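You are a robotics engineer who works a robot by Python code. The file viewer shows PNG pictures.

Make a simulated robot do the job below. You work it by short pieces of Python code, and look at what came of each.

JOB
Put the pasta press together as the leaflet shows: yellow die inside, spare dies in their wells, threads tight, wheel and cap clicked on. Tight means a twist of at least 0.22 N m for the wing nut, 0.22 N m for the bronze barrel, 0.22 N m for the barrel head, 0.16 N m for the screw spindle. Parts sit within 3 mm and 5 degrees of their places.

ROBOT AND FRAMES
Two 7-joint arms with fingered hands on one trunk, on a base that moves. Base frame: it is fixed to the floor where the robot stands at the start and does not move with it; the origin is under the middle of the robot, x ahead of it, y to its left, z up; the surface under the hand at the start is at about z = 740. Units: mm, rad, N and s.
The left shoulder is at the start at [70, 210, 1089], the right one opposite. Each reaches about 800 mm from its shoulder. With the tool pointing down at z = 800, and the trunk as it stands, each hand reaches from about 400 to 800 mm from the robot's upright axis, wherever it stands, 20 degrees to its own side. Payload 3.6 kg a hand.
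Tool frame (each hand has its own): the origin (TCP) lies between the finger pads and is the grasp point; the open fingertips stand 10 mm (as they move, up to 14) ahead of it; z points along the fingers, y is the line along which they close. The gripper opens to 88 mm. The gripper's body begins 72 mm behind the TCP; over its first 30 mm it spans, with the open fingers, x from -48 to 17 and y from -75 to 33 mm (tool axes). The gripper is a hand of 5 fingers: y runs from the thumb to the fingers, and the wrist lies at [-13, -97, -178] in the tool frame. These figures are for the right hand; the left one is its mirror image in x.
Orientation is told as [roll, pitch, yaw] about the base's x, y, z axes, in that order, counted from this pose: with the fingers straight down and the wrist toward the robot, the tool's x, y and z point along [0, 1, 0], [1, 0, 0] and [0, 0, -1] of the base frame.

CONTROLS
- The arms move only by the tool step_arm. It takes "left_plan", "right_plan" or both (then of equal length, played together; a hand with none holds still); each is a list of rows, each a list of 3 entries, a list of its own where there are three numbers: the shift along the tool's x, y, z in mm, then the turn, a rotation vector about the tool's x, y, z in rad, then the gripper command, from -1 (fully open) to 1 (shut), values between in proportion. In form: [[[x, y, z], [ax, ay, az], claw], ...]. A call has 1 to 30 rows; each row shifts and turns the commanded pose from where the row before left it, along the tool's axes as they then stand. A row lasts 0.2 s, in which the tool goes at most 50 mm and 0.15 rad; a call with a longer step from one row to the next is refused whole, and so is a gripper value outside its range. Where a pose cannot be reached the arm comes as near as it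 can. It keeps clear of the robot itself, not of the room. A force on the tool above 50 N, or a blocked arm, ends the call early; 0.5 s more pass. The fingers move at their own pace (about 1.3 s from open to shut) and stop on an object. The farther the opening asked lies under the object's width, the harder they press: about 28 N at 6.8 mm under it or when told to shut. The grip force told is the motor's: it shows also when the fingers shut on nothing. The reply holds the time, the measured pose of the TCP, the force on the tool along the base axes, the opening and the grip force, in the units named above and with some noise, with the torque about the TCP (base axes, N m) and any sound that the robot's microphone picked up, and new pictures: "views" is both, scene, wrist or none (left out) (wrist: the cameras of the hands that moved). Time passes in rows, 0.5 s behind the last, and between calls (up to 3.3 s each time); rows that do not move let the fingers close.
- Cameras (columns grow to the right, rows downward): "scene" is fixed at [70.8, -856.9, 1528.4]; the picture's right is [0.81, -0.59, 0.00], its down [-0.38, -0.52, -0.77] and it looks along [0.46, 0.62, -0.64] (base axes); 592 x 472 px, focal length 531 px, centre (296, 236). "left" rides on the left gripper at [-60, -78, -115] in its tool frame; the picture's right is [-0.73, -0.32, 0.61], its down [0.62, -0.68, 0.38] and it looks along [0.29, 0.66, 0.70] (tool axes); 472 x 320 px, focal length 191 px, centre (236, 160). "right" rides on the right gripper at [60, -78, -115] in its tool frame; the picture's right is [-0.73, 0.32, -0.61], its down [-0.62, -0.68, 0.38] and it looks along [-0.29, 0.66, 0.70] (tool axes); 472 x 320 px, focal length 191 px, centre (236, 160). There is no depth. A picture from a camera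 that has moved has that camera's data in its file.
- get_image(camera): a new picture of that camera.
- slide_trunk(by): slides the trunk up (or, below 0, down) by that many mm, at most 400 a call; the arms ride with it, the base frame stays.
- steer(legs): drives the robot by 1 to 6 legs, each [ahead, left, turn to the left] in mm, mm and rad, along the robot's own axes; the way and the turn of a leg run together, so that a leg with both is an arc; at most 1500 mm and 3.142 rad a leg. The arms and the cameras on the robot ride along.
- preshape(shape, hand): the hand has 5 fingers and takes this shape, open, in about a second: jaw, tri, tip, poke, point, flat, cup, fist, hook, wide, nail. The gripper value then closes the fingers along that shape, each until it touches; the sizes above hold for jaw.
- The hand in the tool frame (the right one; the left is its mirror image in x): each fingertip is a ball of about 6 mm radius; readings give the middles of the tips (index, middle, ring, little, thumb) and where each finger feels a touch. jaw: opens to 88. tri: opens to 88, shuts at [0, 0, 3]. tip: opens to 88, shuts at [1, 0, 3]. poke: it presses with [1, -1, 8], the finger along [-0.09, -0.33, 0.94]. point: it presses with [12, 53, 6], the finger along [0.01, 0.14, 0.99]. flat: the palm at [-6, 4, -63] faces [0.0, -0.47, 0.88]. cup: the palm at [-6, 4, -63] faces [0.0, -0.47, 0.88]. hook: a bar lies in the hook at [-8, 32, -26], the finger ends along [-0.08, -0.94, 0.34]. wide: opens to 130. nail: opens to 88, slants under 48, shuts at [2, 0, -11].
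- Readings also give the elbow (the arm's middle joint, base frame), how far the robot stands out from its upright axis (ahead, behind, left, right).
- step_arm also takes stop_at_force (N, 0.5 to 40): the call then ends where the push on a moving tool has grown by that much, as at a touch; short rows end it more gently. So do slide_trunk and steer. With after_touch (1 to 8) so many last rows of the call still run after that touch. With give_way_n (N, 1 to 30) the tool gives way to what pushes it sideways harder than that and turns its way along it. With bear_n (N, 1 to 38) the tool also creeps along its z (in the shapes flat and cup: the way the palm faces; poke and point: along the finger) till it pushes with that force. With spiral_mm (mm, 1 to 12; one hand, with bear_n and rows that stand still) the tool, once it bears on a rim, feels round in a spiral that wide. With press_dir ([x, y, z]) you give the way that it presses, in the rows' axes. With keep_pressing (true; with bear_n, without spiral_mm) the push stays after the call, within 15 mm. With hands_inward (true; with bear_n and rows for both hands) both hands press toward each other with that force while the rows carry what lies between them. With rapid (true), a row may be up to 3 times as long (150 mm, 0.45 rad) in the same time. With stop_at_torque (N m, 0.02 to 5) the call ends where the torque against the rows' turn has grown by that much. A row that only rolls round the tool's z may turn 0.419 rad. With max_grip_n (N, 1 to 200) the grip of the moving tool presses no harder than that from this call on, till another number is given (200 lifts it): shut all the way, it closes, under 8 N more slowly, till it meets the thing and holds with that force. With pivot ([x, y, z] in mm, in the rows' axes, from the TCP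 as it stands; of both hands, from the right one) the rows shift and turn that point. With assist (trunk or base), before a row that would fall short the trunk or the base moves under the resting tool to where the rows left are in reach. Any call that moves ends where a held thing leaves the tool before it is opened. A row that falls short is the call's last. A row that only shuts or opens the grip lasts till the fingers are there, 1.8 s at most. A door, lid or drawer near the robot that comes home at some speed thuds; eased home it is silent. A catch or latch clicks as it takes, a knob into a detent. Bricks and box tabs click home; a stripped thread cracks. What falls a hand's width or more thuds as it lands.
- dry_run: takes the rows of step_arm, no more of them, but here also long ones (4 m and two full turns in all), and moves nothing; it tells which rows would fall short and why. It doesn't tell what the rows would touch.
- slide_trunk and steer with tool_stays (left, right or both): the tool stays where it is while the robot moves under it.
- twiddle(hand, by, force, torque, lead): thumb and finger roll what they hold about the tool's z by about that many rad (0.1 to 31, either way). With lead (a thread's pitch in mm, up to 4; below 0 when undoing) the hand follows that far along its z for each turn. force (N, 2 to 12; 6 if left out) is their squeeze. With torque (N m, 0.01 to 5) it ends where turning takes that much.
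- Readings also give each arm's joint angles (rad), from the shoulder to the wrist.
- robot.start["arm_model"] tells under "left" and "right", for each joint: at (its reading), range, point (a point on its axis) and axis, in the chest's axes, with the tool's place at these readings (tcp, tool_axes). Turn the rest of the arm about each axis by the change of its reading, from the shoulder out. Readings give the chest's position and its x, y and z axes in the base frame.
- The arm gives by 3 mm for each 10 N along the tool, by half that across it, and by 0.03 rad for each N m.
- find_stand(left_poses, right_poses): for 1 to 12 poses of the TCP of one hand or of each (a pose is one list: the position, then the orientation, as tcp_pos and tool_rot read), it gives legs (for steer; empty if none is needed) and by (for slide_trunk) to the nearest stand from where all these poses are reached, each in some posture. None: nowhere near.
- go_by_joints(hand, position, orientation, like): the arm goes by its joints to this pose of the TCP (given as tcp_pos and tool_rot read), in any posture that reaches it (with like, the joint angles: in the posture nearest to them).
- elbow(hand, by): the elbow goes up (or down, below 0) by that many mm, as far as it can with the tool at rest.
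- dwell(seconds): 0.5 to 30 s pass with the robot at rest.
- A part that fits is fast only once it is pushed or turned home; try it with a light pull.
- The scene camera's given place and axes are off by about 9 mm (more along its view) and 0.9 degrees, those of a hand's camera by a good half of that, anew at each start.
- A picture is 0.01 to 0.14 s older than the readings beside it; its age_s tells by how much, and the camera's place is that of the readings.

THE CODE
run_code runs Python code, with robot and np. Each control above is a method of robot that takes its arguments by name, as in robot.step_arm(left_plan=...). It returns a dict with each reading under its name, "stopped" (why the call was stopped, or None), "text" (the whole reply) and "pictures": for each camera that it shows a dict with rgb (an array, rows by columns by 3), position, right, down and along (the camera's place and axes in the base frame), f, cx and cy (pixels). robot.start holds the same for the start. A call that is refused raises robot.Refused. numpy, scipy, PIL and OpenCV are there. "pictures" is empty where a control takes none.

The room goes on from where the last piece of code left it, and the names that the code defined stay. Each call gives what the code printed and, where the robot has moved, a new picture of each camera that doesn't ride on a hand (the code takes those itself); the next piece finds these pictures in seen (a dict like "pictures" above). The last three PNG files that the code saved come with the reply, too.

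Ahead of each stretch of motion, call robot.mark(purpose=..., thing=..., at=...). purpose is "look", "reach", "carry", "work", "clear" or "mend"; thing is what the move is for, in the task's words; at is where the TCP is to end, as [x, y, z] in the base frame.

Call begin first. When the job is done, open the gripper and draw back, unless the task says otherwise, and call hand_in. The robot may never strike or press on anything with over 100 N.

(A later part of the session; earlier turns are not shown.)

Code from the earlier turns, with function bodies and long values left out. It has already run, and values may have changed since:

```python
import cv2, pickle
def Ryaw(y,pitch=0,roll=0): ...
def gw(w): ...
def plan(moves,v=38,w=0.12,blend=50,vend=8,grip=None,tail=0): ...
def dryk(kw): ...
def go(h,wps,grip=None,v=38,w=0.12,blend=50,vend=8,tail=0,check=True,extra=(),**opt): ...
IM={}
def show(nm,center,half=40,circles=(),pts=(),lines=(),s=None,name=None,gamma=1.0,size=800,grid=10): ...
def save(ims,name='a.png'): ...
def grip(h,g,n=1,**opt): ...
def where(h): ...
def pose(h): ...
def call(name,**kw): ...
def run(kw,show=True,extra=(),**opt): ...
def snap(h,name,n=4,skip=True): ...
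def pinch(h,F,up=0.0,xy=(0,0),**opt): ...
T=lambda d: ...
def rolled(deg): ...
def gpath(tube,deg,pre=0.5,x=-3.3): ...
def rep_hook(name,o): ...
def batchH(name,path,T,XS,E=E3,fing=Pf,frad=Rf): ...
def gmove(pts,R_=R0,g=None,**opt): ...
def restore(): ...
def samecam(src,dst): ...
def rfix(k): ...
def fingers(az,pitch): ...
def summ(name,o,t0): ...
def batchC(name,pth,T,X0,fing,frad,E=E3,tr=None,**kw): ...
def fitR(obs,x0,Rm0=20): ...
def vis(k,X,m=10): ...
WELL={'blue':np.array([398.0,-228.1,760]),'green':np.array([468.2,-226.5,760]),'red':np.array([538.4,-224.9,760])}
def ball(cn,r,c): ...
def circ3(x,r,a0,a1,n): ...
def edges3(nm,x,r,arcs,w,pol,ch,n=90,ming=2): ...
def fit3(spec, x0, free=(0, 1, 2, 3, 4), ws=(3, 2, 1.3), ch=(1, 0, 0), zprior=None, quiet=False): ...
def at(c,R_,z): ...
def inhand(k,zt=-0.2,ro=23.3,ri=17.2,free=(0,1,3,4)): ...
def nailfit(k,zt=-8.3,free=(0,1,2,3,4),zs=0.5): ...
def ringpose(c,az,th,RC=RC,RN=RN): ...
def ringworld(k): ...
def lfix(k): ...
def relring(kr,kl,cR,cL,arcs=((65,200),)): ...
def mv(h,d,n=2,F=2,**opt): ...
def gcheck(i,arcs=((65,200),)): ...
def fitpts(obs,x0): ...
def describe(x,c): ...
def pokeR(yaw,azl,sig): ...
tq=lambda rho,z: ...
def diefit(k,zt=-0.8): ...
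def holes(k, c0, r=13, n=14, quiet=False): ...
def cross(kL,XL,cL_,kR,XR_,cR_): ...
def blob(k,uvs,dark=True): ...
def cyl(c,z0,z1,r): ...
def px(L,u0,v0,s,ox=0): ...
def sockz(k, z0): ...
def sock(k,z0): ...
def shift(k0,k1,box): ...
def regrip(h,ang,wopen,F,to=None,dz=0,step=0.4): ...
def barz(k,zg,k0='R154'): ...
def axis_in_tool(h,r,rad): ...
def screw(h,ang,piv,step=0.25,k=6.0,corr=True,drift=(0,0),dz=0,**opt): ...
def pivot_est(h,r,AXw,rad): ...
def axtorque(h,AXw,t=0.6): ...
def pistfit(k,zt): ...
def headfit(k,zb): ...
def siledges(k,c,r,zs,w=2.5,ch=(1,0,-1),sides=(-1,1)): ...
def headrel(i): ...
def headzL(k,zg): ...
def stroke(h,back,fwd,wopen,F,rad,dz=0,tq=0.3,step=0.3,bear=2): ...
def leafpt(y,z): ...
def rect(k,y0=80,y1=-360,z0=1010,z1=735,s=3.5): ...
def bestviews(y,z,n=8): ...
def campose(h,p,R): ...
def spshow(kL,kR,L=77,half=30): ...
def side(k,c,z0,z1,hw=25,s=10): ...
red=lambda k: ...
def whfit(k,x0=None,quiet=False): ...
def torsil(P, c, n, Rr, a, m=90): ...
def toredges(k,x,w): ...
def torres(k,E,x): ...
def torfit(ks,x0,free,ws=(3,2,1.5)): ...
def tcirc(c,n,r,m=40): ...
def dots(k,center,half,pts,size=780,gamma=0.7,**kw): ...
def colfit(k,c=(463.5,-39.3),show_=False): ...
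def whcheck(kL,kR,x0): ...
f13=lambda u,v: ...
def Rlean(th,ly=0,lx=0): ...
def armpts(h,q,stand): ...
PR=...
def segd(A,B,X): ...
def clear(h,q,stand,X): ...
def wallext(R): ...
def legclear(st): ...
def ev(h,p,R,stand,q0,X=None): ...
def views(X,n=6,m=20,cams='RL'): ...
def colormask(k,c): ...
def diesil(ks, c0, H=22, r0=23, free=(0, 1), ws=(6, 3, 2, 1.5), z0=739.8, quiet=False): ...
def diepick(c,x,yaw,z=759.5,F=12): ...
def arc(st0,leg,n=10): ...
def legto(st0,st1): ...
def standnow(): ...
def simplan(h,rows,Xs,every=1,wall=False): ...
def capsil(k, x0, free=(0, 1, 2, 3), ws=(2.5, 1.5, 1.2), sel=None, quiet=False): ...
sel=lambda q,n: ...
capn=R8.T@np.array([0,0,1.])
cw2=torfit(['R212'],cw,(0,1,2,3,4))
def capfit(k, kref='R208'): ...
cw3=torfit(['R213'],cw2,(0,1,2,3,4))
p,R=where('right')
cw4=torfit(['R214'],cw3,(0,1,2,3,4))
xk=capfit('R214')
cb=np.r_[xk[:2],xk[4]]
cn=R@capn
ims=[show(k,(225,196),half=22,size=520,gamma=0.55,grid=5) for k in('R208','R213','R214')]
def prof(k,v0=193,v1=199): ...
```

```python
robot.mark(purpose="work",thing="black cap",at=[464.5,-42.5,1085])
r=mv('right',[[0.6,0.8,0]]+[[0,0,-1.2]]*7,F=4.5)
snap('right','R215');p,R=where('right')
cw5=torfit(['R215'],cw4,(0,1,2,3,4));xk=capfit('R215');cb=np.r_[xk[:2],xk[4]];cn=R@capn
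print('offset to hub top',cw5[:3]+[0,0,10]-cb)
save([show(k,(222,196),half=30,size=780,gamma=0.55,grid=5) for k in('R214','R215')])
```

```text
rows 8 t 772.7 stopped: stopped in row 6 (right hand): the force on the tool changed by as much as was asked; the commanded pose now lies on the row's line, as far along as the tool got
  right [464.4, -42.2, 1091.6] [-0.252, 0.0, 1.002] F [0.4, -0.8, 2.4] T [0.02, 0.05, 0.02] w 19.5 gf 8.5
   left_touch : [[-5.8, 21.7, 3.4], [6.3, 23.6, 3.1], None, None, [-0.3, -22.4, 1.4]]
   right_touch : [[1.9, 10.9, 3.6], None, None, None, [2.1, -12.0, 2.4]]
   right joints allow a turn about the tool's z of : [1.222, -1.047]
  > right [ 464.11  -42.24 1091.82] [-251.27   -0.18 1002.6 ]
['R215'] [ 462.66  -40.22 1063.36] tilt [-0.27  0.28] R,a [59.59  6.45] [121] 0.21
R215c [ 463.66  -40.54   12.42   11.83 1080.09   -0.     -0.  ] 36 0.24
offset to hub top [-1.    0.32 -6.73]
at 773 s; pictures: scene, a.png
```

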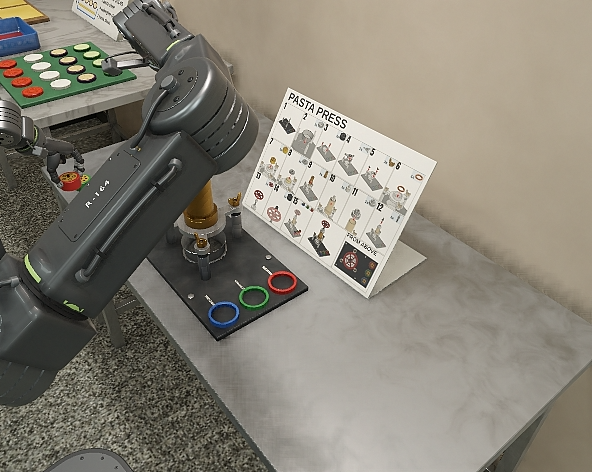

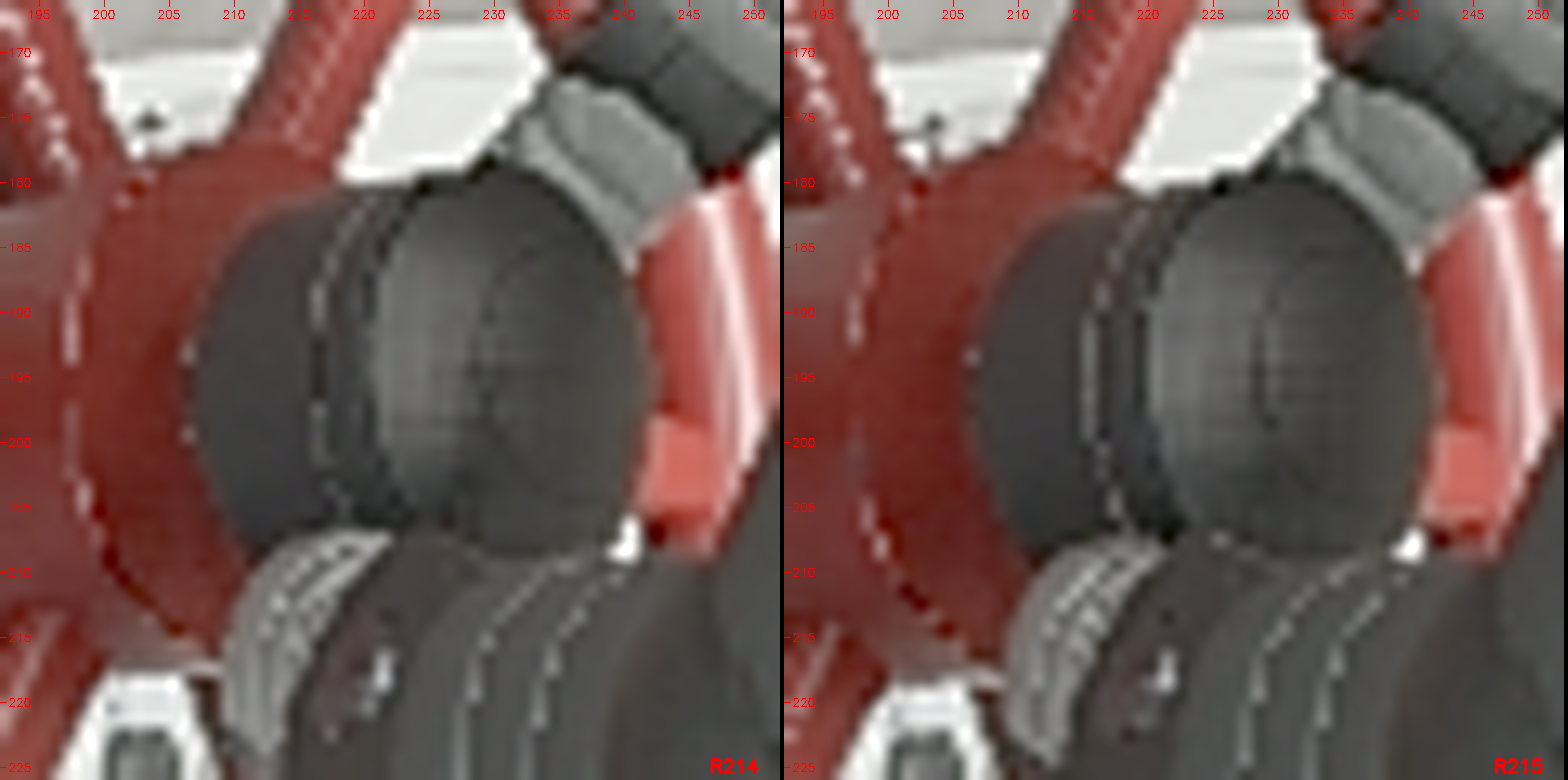

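```python
r=mv('right',[[0.7,0,0.3],[0.9,0,0],[0,0,0]],F=0)
print(r.get('right_mean force'))
snap('right','R216');p,R=where('right')
cw6=torfit(['R216'],cw5,(0,1,2,3,4));xk=capfit('R216');cb=np.r_[xk[:2],xk[4]];cn=R@capn
print('offset to hub top',cw6[:3]+[0,0,10]-cb)
save([show(k,(222,196),half=30,size=780,gamma=0.55,grid=5) for k in('R215','R216')])
```

```text
rows 3 t 773.6 stopped: None
  right [466.9, -42.6, 1091.4] [-0.252, 0.0, 1.002] F [0.0, 0.0, 0.4] T [0.0, 0.01, -0.01] w 18.3 gf 9.2
   left_touch : [[-7.1, 22.3, 3.4], [7.1, 23.9, 3.4], None, None, [-0.1, -22.5, 1.5]]
   right_touch : [[1.2, 12.1, 2.5], None, None, None, [2.3, -10.7, 1.7]]
   right joints allow a turn about the tool's z of : [1.222, -1.047]
None
  > right [ 466.32  -42.46 1091.53] [-250.96    0.71 1002.74]
['R216'] [ 462.73  -40.81 1064.13] tilt [-0.04  0.28] R,a [59.59  6.45] [118] 0.19
R216c [ 465.33  -40.69   12.42   11.83 1079.79   -0.     -0.  ] 35 0.2
offset to hub top [-2.6  -0.12 -5.66]
at 774 s; pictures: scene, a.png
```

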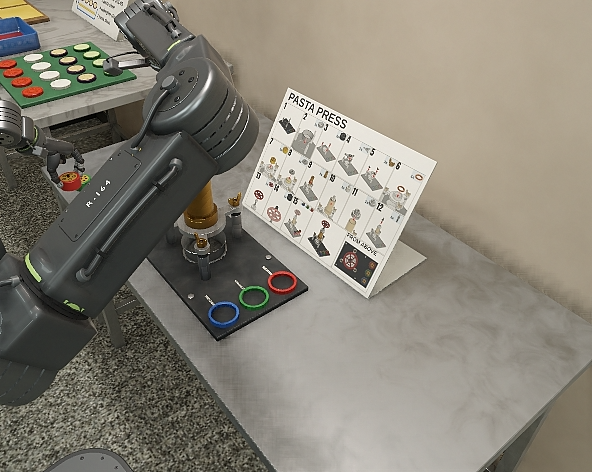

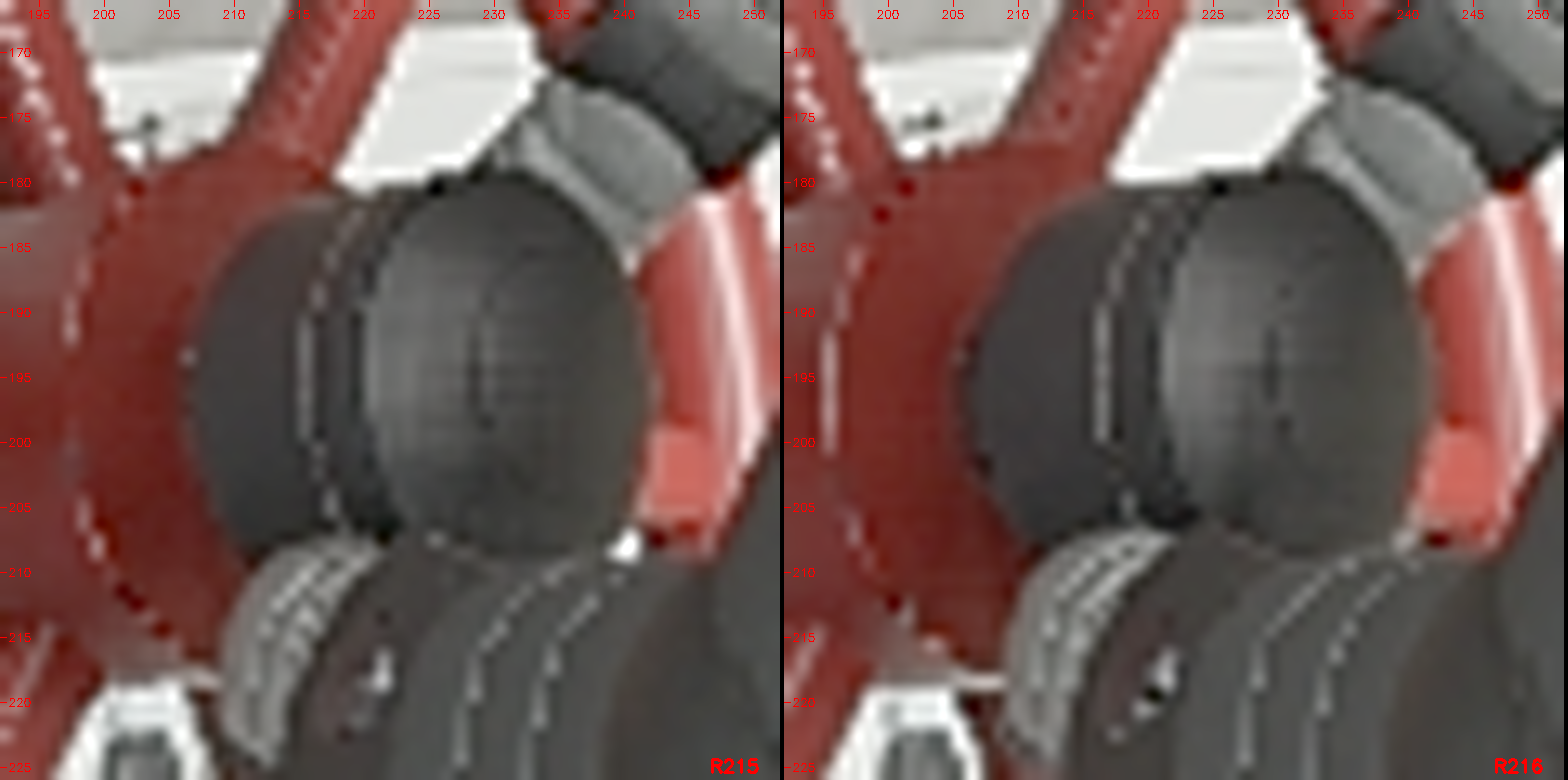

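```python
r=mv('right',[[0,0,-1.2]]*9,F=5)
snap('right','R217');p,R=where('right')
cw7=torfit(['R217'],cw6,(0,1,2,3,4));xk=capfit('R217');cb=np.r_[xk[:2],xk[4]];cn=R@capn
print('offset to hub top',cw7[:3]+[0,0,10]-cb)
save([show(k,(222,196),half=30,size=780,gamma=0.55,grid=5) for k in('R216','R217')])
```

```text
rows 9 t 775.9 stopped: stopped in row 9 (right hand): the force on the tool changed by as much as was asked; the commanded pose now lies on the row's line, as far along as the tool got
  right [465.0, -42.1, 1083.5] [-0.252, 0.0, 1.002] F [0.1, 0.2, 1.7] T [0.04, 0.0, 0.01] w 18.6 gf 9.3
   left_touch : [[-6.8, 21.9, 3.0], [5.8, 22.9, 3.4], None, None, [0.7, -22.1, 1.7]]
   right_touch : [[0.7, 11.5, 3.0], None, None, None, [0.0, -10.5, 2.2]]
   right joints allow a turn about the tool's z of : [1.222, -1.047]
  > right [ 465.54  -42.32 1084.27] [-251.09   -0.23 1002.66]
['R217'] [ 462.44  -40.49 1063.15] tilt [-0.    0.27] R,a [59.59  6.45] [126] 0.2
R217c [ 465.21  -40.3    12.42   11.83 1072.54   -0.     -0.  ] 37 0.16
offset to hub top [-2.77 -0.19  0.6 ]
at 776 s; pictures: scene, a.png
```

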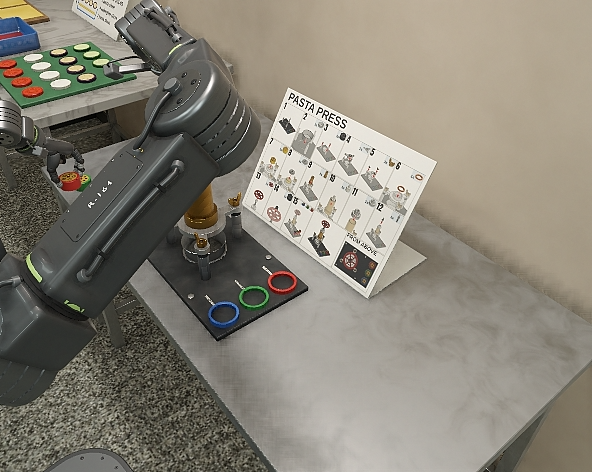

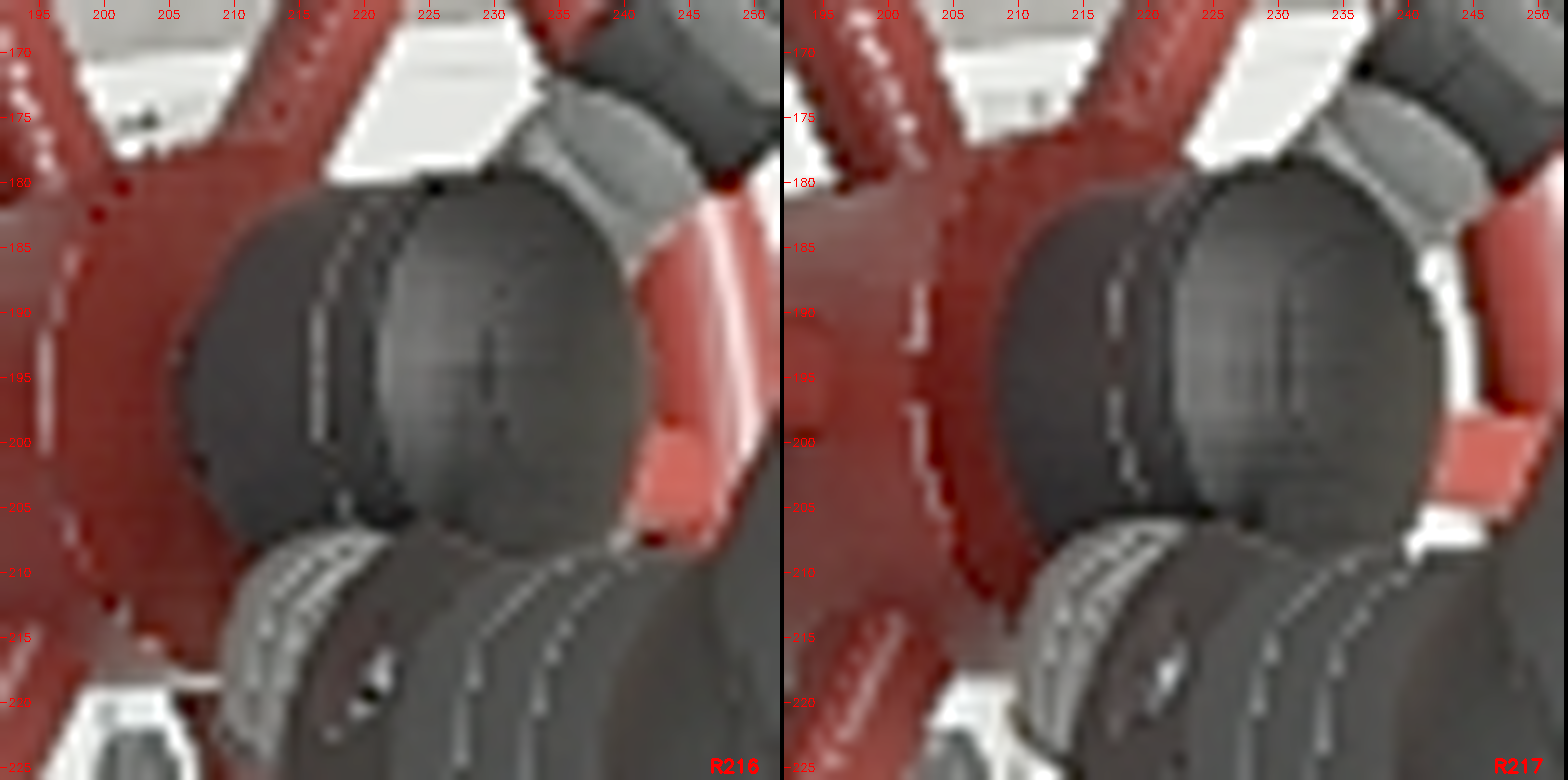

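```python
r=mv('right',[[0,0,-1.0]]*8,F=9)
snap('right','R218');p,R=where('right')
cw8=torfit(['R218'],cw7,(0,1,2,3,4));xk=capfit('R218');cb=np.r_[xk[:2],xk[4]];cn=R@capn
print('offset to hub top',cw8[:3]+[0,0,10]-cb)
save([show(k,(222,196),half=30,size=780,gamma=0.55,grid=5) for k in('R217','R218')])
```

```text
rows 8 t 778.1 stopped: stopped in row 8 (right hand): the force on the tool changed by as much as was asked; the commanded pose now lies on the row's line, as far along as the tool got
  right [466.3, -41.0, 1083.1] [-0.252, -0.006, 1.004] F [0.4, 0.3, 3.5] T [0.02, 0.01, 0.01] w 21.5 gf 8.8
   left_touch : [[-6.5, 22.4, 2.6], [6.5, 22.2, 3.2], None, None, [-0.7, -23.3, 2.3]]
   right_touch : [[0.5, 11.5, 3.3], None, None, None, [0.8, -11.8, 1.6]]
   right joints allow a turn about the tool's z of : [1.222, -1.047]
  > right [ 466.58  -41.24 1083.37] [-251.39   -5.49 1003.76]
['R218'] [ 462.78  -40.35 1063.55] tilt [-0.12  0.23] R,a [59.59  6.45] [120] 0.19
R218c [ 466.89  -39.55   12.42   11.83 1071.64    0.     -0.01] 32 0.11
offset to hub top [-4.1  -0.8   1.91]
at 778 s; pictures: scene, a.png
```

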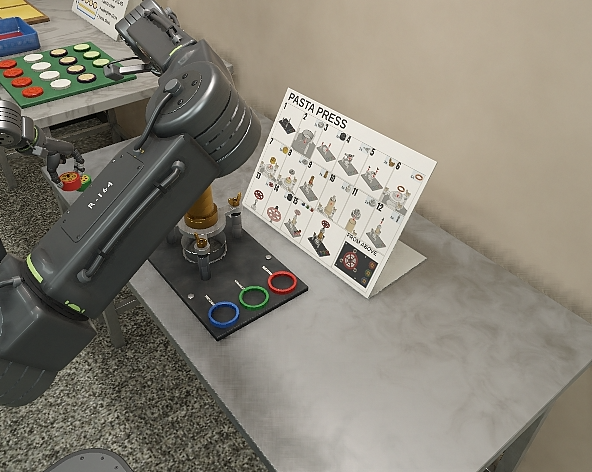

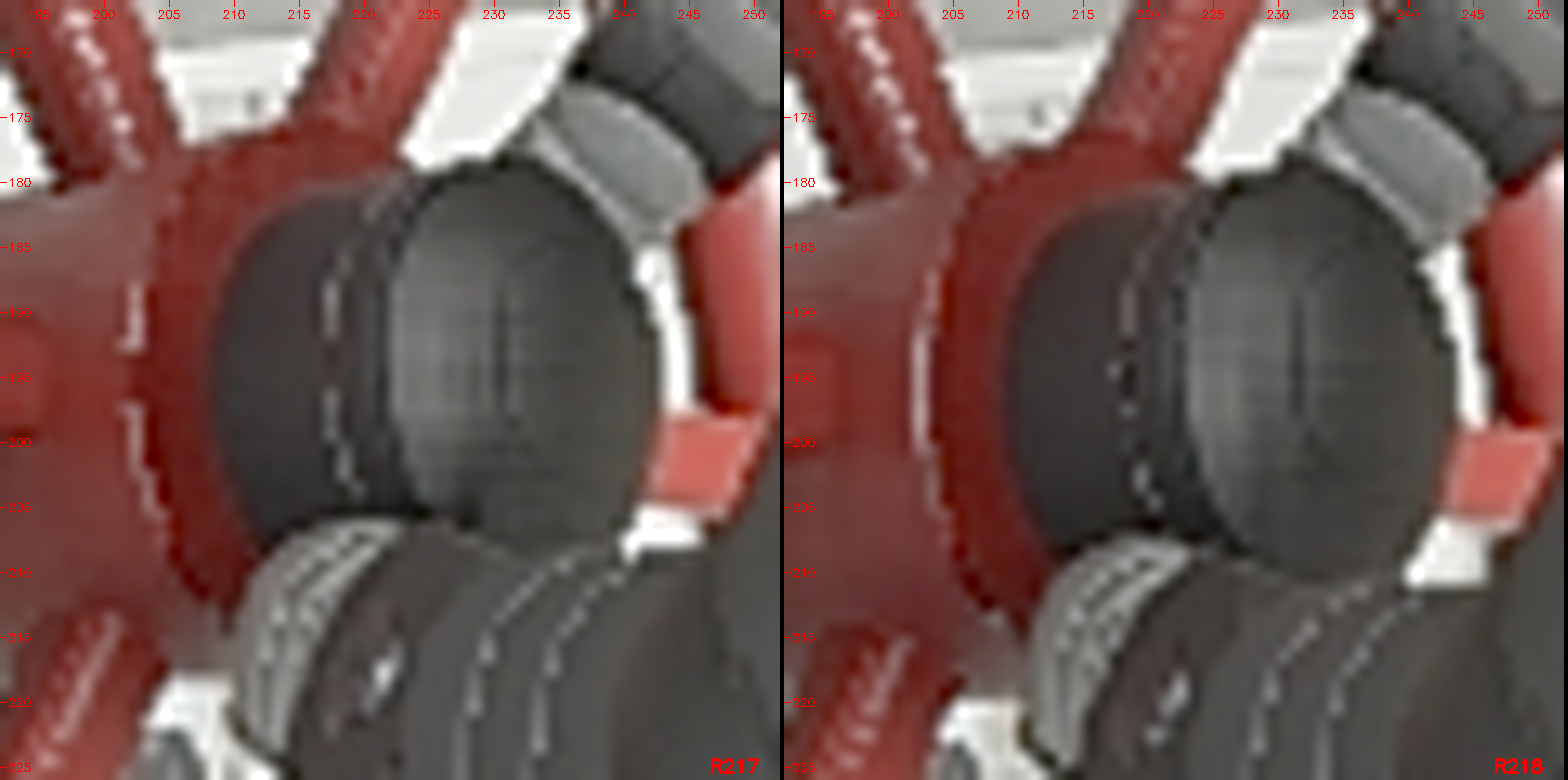

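```python
p,R=pose('right')
ax=np.array([464.3,-40.3]);nail=R@np.array([0.8,0.2,11.0]);tg=np.r_[ax-nail[:2],1104.0];d=tg-p;print(d)
L=lambda v:[float(x) for x in R.T@np.array(v,float)]
rows=[[[0,0,0],[0,0,0],gw(33)],[L([0,0,8]),[0,0,0],gw(33)],[L([d[0],d[1],d[2]-8]),[0,0,0],gw(33)],[[0,0,0],[0,0,0],1]]
r=run({'right_plan':rows},extra=('fingertips',),max_grip_n=9)
snap('right','R219');p,R=where('right')
cw9=torfit(['R219'],cw8,(0,1,2,3,4));c_=cw9[:3];up=np.array([0,0,1.])
save([dots('R219',c_+[0,0,20],32,tcirc(c_+[0,0,10],up,15.7)+tcirc(c_+[0,0,12],up,11.85)+tcirc(c_+[0,0,24.5],up,11.85),gamma=0.6),show('R219',c_+[0,0,20],half=32,size=780,gamma=0.6)])
```

```text
[-4.07  1.78 20.63]
rows 4 t 781.7 stopped: None
  right [461.7, -39.8, 1102.8] [-0.252, -0.004, 1.003] F [0.0, 0.6, 0.6] T [0.02, -0.02, 0.01] w 0.0 gf 5.5
   left_touch : [[-6.1, 21.8, 2.6], [5.2, 23.1, 4.2], None, None, [0.5, -22.4, 2.4]]
   right_fingertips : [[0.9, 3.6, 4.3], [-7.4, -3.0, -40.7], [-21.2, -6.4, -47.6], [-30.5, -6.7, -53.4], [0.6, -4.8, 1.8]]
   right joints allow a turn about the tool's z of : [1.222, -1.047]
   heard : snap
  > right [ 462.44  -39.99 1103.37] [-251.4    -5.26 1003.29]
['R219'] [ 462.94  -40.66 1063.83] tilt [-0.08  0.26] R,a [59.59  6.45] [131] 0.18
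at 782 s; pictures: scene, a.png
```

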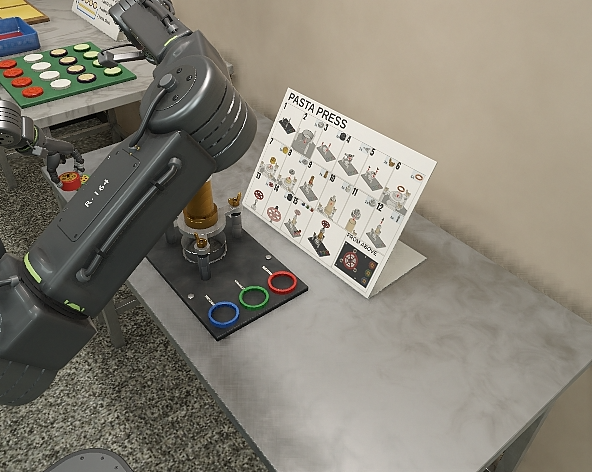

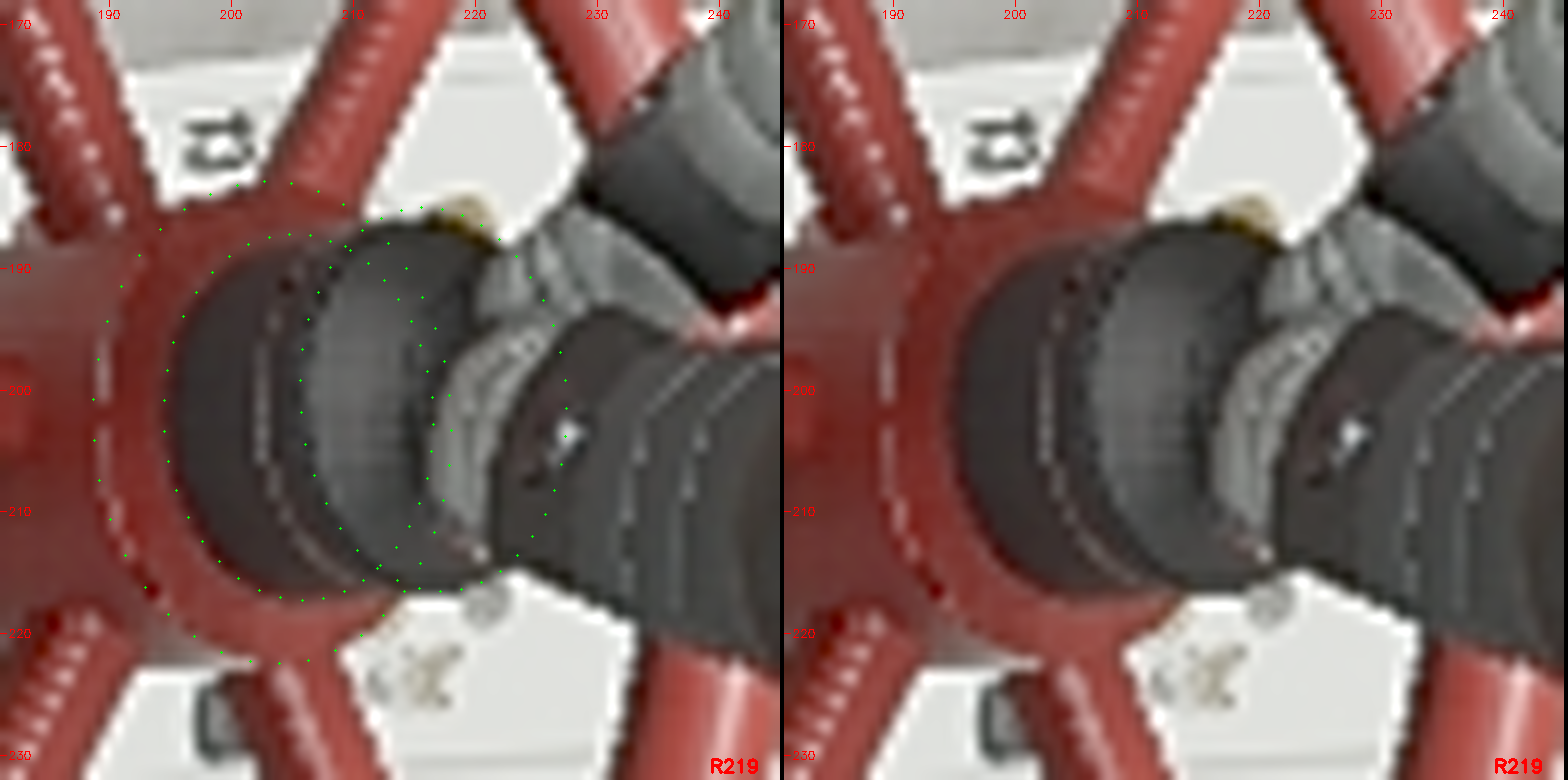

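```python
r=mv('right',[[0.5,0,-2]]+[[0,0,-1.5]]*7,F=13)
snap('right','R220');p,R=where('right')
cw10=torfit(['R220'],cw9,(0,1,2,3,4));c_=cw10[:3]
save([dots('R219',cw9[:3]+[0,0,16],24,tcirc(cw9[:3]+[0,0,10],up,15.7)+tcirc(cw9[:3]+[0,0,12],up,11.85),gamma=0.6),dots('R220',c_+[0,0,16],24,tcirc(c_+[0,0,10],up,15.7)+tcirc(c_+[0,0,12],up,11.85),gamma=0.6)])
```

```text
rows 8 t 783.4 stopped: stopped in row 6 (right hand): the force on the tool changed by as much as was asked; the commanded pose now lies on the row's line, as far along as the tool got
  right [461.8, -39.9, 1102.6] [-0.253, -0.004, 1.003] F [-0.1, -0.9, 1.1] T [-0.02, -0.01, -0.03] w 0.0 gf 9.1
   left_touch : [[-5.8, 21.7, 3.1], [5.7, 22.2, 3.3], None, None, [-0.9, -21.1, 1.7]]
   right joints allow a turn about the tool's z of : [1.222, -1.047]
  > right [ 462.56  -40.21 1102.85] [-251.85   -5.1  1003.1 ]
['R220'] [ 463.04  -40.86 1063.62] tilt [-0.12  0.33] R,a [59.59  6.45] [132] 0.2
at 784 s; pictures: scene, a.png
```

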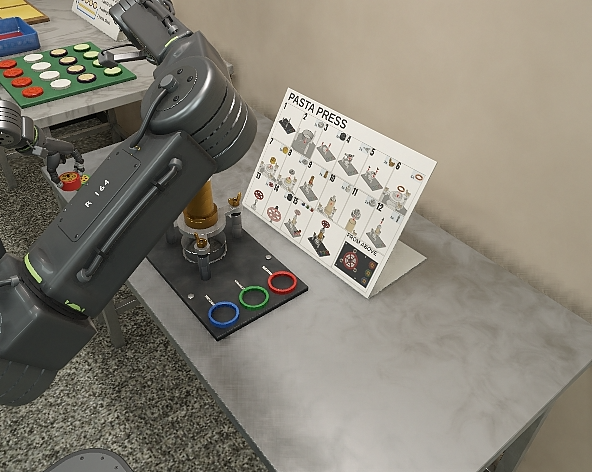

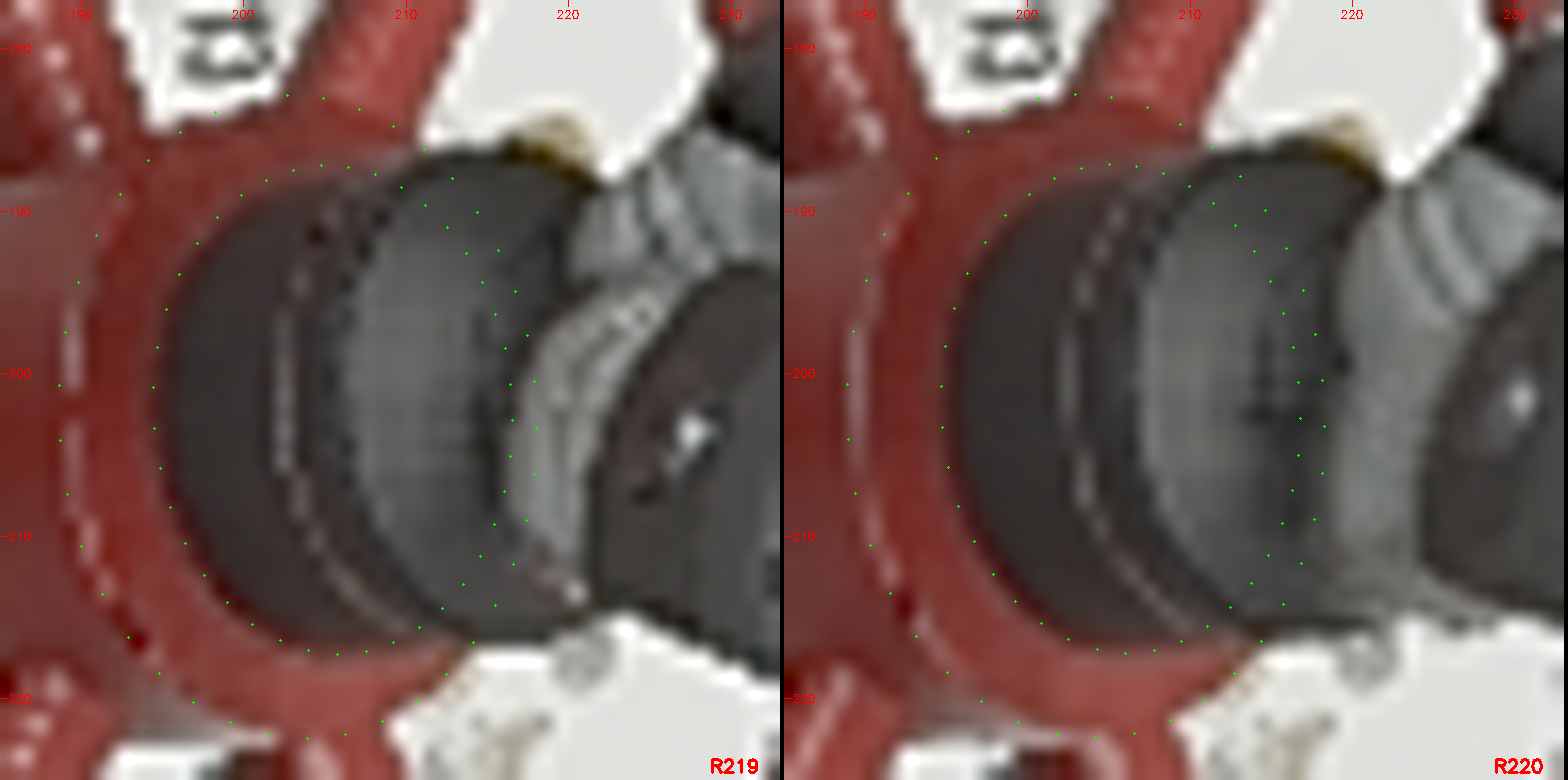

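```python
p,R=pose('right')
tg=np.r_[np.array([463.3,-40.7])-(R@np.array([0.8,0.2,3.0]))[:2],1087.0];d=tg-p;print(d)
rows=[[L([0,0,2.5]),[0,0,0],1],[[0,0,0],[0,0,0],gw(36)],[L([d[0],d[1],-8]),[0,0,0],gw(36)],[L([0,0,d[2]+5.5]),[0,0,0],gw(36)]]
r=run({'right_plan':rows},extra=('fingertips',))
r=pinch('right',10)
snap('right','R221');p,R=where('right')
r=mv('right',[0,0,3.0],n=3,F=5)
r=call('dwell',seconds=0.5);print(r['right_mean force'],r.get('heard'),r['right_touch'])
snap('right','R222');p,R=where('right')
save([show(k,(220,197),half=28,size=780,gamma=0.55,grid=5) for k in('R221','R222')])
```

```text
[  0.65  -0.69 -15.85]
rows 4 t 787.8 stopped: None
  right [463.0, -41.4, 1086.8] [-0.254, -0.006, 1.003] F [-0.1, 0.5, 0.2] T [-0.02, 0.0, 0.0] w 35.3 gf 0.1
   left_touch : [[-5.9, 22.1, 3.1], [6.2, 23.5, 3.2], None, None, [-0.1, -22.5, 2.2]]
   right_fingertips : [[0.9, 24.4, 2.8], [-7.8, -3.3, -40.2], [-21.1, -6.2, -47.2], [-29.9, -6.7, -51.6], [-0.9, -25.2, 2.4]]
   right joints allow a turn about the tool's z of : [1.222, -1.047]
rows 1 t 789.4 stopped: None
  right [464.0, -40.5, 1085.5] [-0.25, -0.005, 1.003] F [0.7, 1.2, 0.5] T [0.03, -0.01, -0.01] w 19.9 gf 8.6
   left_touch : [[-6.8, 21.8, 3.2], [5.8, 22.9, 3.6], None, None, [-0.1, -21.8, 1.9]]
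   right_mean force : [0.28, 0.41, -0.14]
   right_fingertips : [[1.3, 16.1, 2.9], [-7.1, -3.4, -42.9], [-21.3, -5.9, -51.0], [-30.6, -6.8, -53.8], [-0.3, -15.1, 2.5]]
   right_touch : [[0.0, 13.0, 3.6], None, None, None, [0.1, -10.0, 2.8]]
   right joints allow a turn about the tool's z of : [1.222, -1.047]
  > right [ 463.17  -41.13 1086.28] [-252.19   -4.91 1002.83]
rows 3 t 790.7 stopped: None
  right [463.5, -40.9, 1087.1] [-0.252, -0.005, 1.001] F [0.3, 0.9, -3.0] T [0.0, 0.01, -0.02] w 20.4 gf 9.9
   left_touch : [[-6.3, 22.7, 2.7], [6.1, 23.5, 3.5], None, None, [-0.3, -22.2, 1.9]]
   right_touch : [[1.1, 13.0, 2.5], None, None, None, [1.3, -10.3, 2.6]]
   right joints allow a turn about the tool's z of : [1.222, -1.047]
[0.54, 0.53, -2.44] None [[0.7, 13.0, 3.1], None, None, None, [0.6, -10.5, 1.9]]
  > right [ 463.9   -41.37 1087.68] [-252.06   -4.12 1002.02]
at 791 s; pictures: scene, a.png
```

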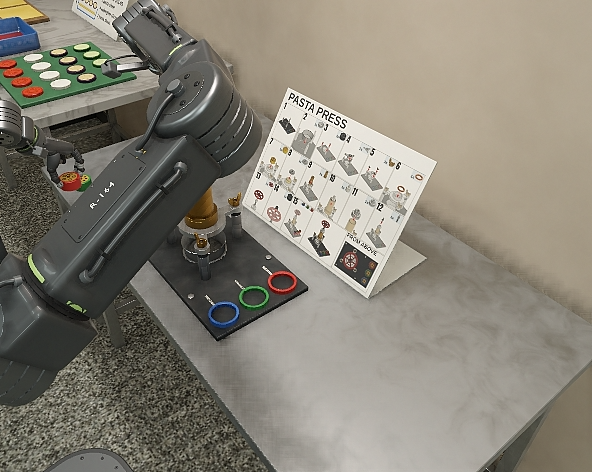

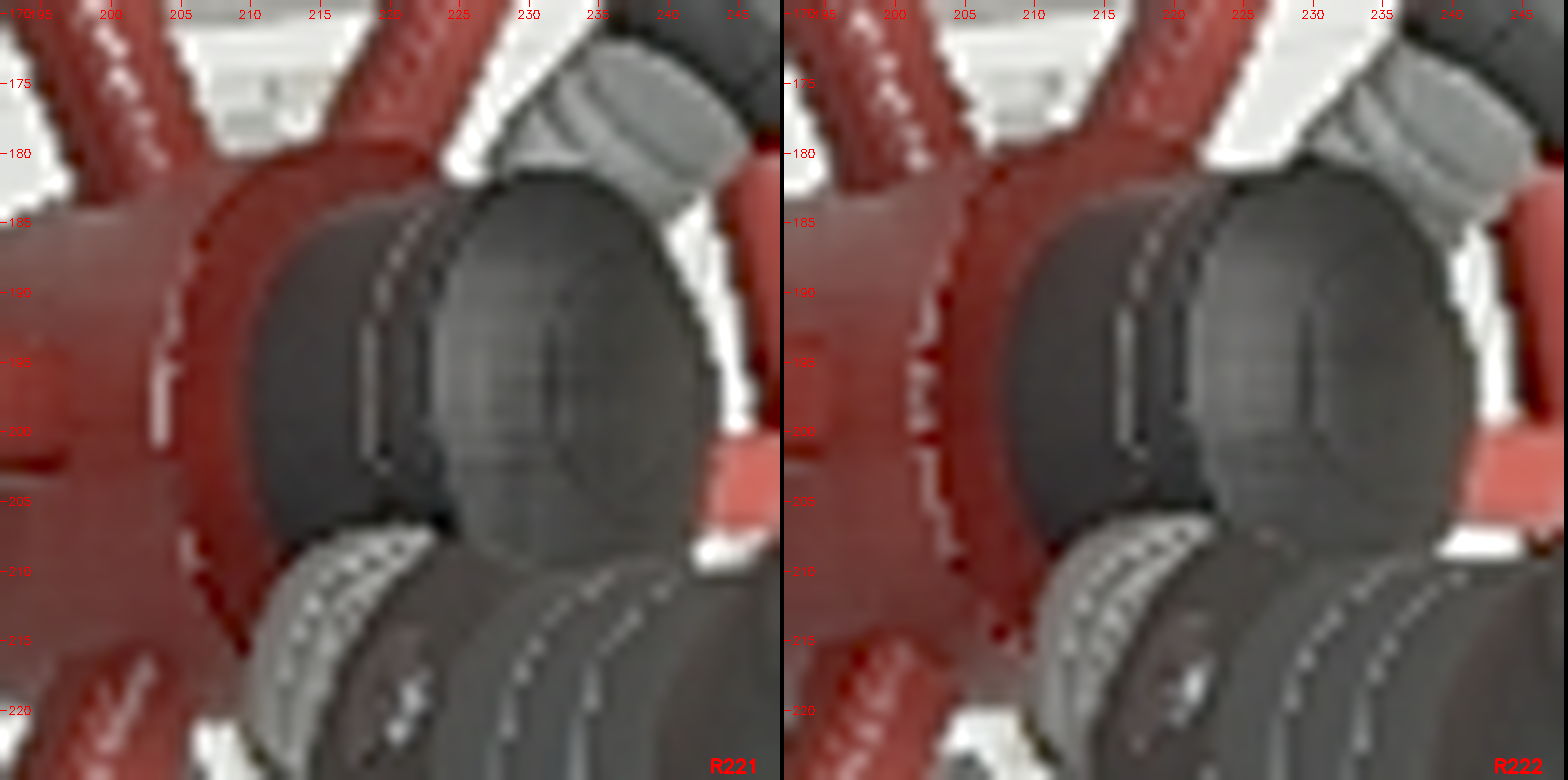

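```python
robot.mark(purpose="clear",thing="black cap",at=[440,-520,960])
grip('right',gw(42))
p,R=pose('right')
wps=[(p+[0,-2,38],R),([455,-230,1112],Rlean(1.1,-0.15)),([440,-520,960],Rlean(1.2,0))]
r=go('right',wps,blend=[14,70],extra=('elbow',))
snap('right','R223');snap('scene','S223',n=8)
for yawW,mid in[(0.8,[[322,60,900],[335,-140,900],[440,-240,860]]),(0.8,[[330,60,930],[345,-150,930],[450,-245,860]])]:
    wps=[(mid[0],Ryaw(0.3)),(mid[1],Ryaw(0.3)),(mid[2],Ryaw(0.6)),([*WELL['red'][:2],797],Ryaw(yawW))]
    kw=plan({'left':wps},38,0.12,[70,70,50],5);print(dryk(kw));simplan('left',kw['left_plan'],[PR])
save([show('S223',[464,-40,1060],half=45,size=780),cv2.resize(IM['R223']['rgb'].astype(np.uint8),None,fx=1.65,fy=1.65,interpolation=cv2.INTER_CUBIC)])
```

```text
rows 1 t 793.0 stopped: None
  right [464.4, -40.7, 1089.0] [-0.252, -0.006, 1.001] F [-0.3, 0.7, -1.2] T [0.03, 0.0, 0.02] w 41.9 gf 0.0
   left_touch : [[-5.6, 21.5, 2.6], [6.2, 23.4, 3.2], None, None, [-0.3, -22.1, 1.9]]
   right_mean force : [-0.01, 0.19, -0.83]
   right joints allow a turn about the tool's z of : [1.222, -1.047]
rows 18 t 797.9 stopped: None
  right [439.3, -519.0, 959.9] [0.0, 0.002, 1.2] F [-0.5, -0.6, 0.7] T [-0.01, 0.01, -0.01] w 41.9 gf 0.0
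   left_touch : [[-6.5, 20.6, 3.3], [5.8, 23.0, 3.1], None, None, [0.4, -22.1, 1.6]]
   right_elbow : [140.7, -708.3, 1098.6]
   right joints allow a turn about the tool's z of : [1.396, -0.349]
(False, 'left hand would fall short: row 6, 7, 8 (row 6: joint 4 at its end (1 is at the shoulder); short by 27.0 mm and 0.017 rad; another posture of the arm reaches the last pose; with assist the robot looks for a place from which the rows are in reach)\nleft fingertips at the last pose, as now bent (base frame): [[562.0, -210.0, 793.0], [552.0, -201.0, 794.0], [521.0, -212.0, 852.0], [513.0, -206.0, 857.0], [521.0, -243.0, 795.0]]')
[293. 241. 854.] 0.0 [[328, 347, 249, 240, 216, 198, 193]] elbow [ -75.  302. 1077.] [ 2.29 -1.04] 
[296. 221. 859.] 0.0 [[328, 347, 234, 228, 200, 190, 174]] elbow [ -62.  305. 1092.] [ 2.33 -1.05] 
[301. 192. 866.] 0.0 [[328, 347, 213, 210, 180, 180, 149]] elbow [ -45.  308. 1094.] [ 2.39 -1.11] 
[306. 157. 875.] 0.0 [[328, 347, 189, 181, 158, 160, 121]] elbow [ -20.  310. 1085.] [ 2.45 -1.23] 
[312. 120. 884.] 0.1 [[328, 347, 167, 155, 139, 140, 94]] elbow [  16.  309. 1100.] [ 2.49 -1.28] 
[317.  84. 892.] 3.2 [[328, 344, 146, 130, 124, 123, 71]] elbow [  58.  301. 1128.] [ 2.51 -1.3 ] 
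[322.  47. 897.] 7.8 [[328, 331, 127, 107, 100, 110, 54]] elbow [ 104.  280. 1163.] [ 2.51 -1.3 ] 
[325.   9. 900.] 5.6 [[328, 308, 117, 94, 82, 110, 55]] elbow [ 147.  246. 1197.] [ 2.51 -1.29] 
[328. -29. 900.] 0.1 [[328, 279, 116, 91, 75, 122, 71]] elbow [ 184.  202. 1227.] [ 2.5  -1.26] 
[330. -66. 900.] 0.0 [[328, 252, 118, 91, 73, 134, 66]] elbow [ 210.  153. 1249.] [ 2.46 -1.24] 
[ 335. -104.  899.] 0.0 [[328, 230, 119, 96, 77, 150, 50]] elbow [ 227.  105. 1262.] [ 2.38 -1.21] 
[ 348. -139.  895.] 0.0 [[328, 210, 117, 101, 84, 162, 40]] elbow [ 240.   61. 1265.] [ 2.27 -1.19] 
[ 368. -170.  887.] 0.0 [[328, 190, 111, 106, 92, 174, 40]] elbow [ 251.   23. 1259.] [ 2.12 -1.18] 
[ 394. -196.  878.] 0.0 [[328, 168, 103, 113, 85, 185, 40]] elbow [ 261.   -8. 1243.] [ 1.94 -1.19] 
[ 421. -220.  867.] 0.0 [[328, 143, 96, 125, 84, 194, 53]] elbow [ 270.  -34. 1222.] [ 1.74 -1.22] 
[ 452. -233.  851.] 0.0 [[328, 114, 80, 133, 83, 196, 67]] elbow [ 279.  -52. 1191.] [ 1.53 -1.26] 
[ 480. -234.  834.] 0.0 [[328, 89, 62, 123, 82, 193, 75]] elbow [ 287.  -59. 1162.] [ 1.36 -1.28] 
[ 503. -230.  820.] 0.0 [[328, 71, 49, 115, 83, 191, 81]] elbow [ 291.  -64. 1137.] [ 1.21 -1.3 ] 
[ 520. -228.  809.] 0.0 [[328, 60, 42, 112, 88, 192, 88]] elbow [ 292.  -69. 1116.] [ 1.09 -1.31] 
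[ 532. -226.  801.] 0.0 [[328, 55, 41, 112, 93, 193, 95]] elbow [ 291.  -75. 1100.] [ 0.98 -1.32] 
[ 538. -225.  797.] 0.0 [[328, 54, 41, 112, 96, 194, 99]] elbow [ 291.  -78. 1090.] [ 0.92 -1.33] 
(True, 'every row is in reach\nleft fingertips at the last pose, as now bent (base frame): [[562.0, -211.0, 793.0], [552.0, -201.0, 794.0], [522.0, -212.0, 852.0], [514.0, -206.0, 857.0], [521.0, -243.0, 795.0]]')
[293. 242. 855.] 0.0 [[328, 347, 250, 241, 217, 199, 193]] elbow [ -75.  302. 1077.] [ 2.29 -1.04] 
[297. 224. 863.] 0.0 [[328, 347, 235, 231, 203, 192, 176]] elbow [ -63.  305. 1093.] [ 2.33 -1.05] 
[302. 197. 874.] 0.0 [[328, 347, 214, 210, 186, 181, 153]] elbow [ -47.  307. 1095.] [ 2.38 -1.12] 
[309. 164. 887.] 0.0 [[328, 347, 191, 182, 167, 157, 127]] elbow [ -24.  309. 1088.] [ 2.43 -1.23] 
[316. 131. 901.] 0.0 [[328, 347, 169, 155, 152, 135, 104]] elbow [   8.  309. 1101.] [ 2.47 -1.29] 
[322.  97. 914.] 0.1 [[328, 346, 150, 130, 121, 117, 84]] elbow [  44.  303. 1132.] [ 2.5  -1.31] 
[328.  62. 923.] 0.1 [[328, 338, 134, 109, 93, 104, 72]] elbow [  82.  287. 1167.] [ 2.51 -1.3 ] 
[332.  25. 928.] 0.1 [[328, 324, 122, 92, 70, 99, 69]] elbow [ 120.  260. 1202.] [ 2.5  -1.28] 
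[335. -11. 930.] 0.0 [[328, 304, 115, 82, 55, 103, 61]] elbow [ 154.  223. 1232.] [ 2.49 -1.25] 
[338. -48. 930.] 0.0 [[328, 282, 113, 78, 48, 113, 54]] elbow [ 182.  181. 1256.] [ 2.45 -1.23] 
[340. -85. 930.] 0.0 [[328, 262, 117, 82, 50, 129, 55]] elbow [ 202.  136. 1273.] [ 2.4 -1.2] 
[ 347. -121.  927.] 0.0 [[328, 244, 122, 89, 58, 147, 61]] elbow [ 217.   91. 1282.] [ 2.31 -1.18] 
[ 361. -154.  919.] 0.0 [[328, 224, 122, 95, 69, 161, 55]] elbow [ 231.   50. 1280.] [ 2.19 -1.17] 
[ 381. -182.  906.] 0.0 [[328, 199, 116, 102, 83, 173, 50]] elbow [ 245.   15. 1268.] [ 2.04 -1.17] 
[ 405. -205.  890.] 0.0 [[328, 172, 106, 110, 96, 185, 49]] elbow [ 258.  -13. 1247.] [ 1.88 -1.19] 
[ 431. -226.  873.] 0.0 [[328, 143, 96, 124, 92, 200, 61]] elbow [ 270.  -38. 1221.] [ 1.69 -1.22] 
[ 459. -237.  853.] 0.0 [[328, 112, 79, 135, 89, 201, 73]] elbow [ 280.  -54. 1188.] [ 1.5  -1.26] 
[ 485. -237.  835.] 0.0 [[328, 87, 62, 126, 86, 197, 80]] elbow [ 287.  -62. 1159.] [ 1.33 -1.29] 
[ 505. -232.  821.] 0.0 [[328, 70, 49, 117, 86, 194, 84]] elbow [ 290.  -66. 1135.] [ 1.19 -1.3 ] 
[ 521. -229.  809.] 0.0 [[328, 60, 43, 113, 89, 193, 90]] elbow [ 292.  -70. 1115.] [ 1.07 -1.31] 
[ 532. -226.  801.] 0.0 [[328, 55, 41, 112, 93, 193, 96]] elbow [ 291.  -75. 1100.] [ 0.98 -1.32] 
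[ 538. -225.  797.] 0.0 [[328, 54, 41, 112, 96, 194, 99]] elbow [ 291.  -78. 1090.] [ 0.92 -1.33]
at 798 s; pictures: scene, a.png
```

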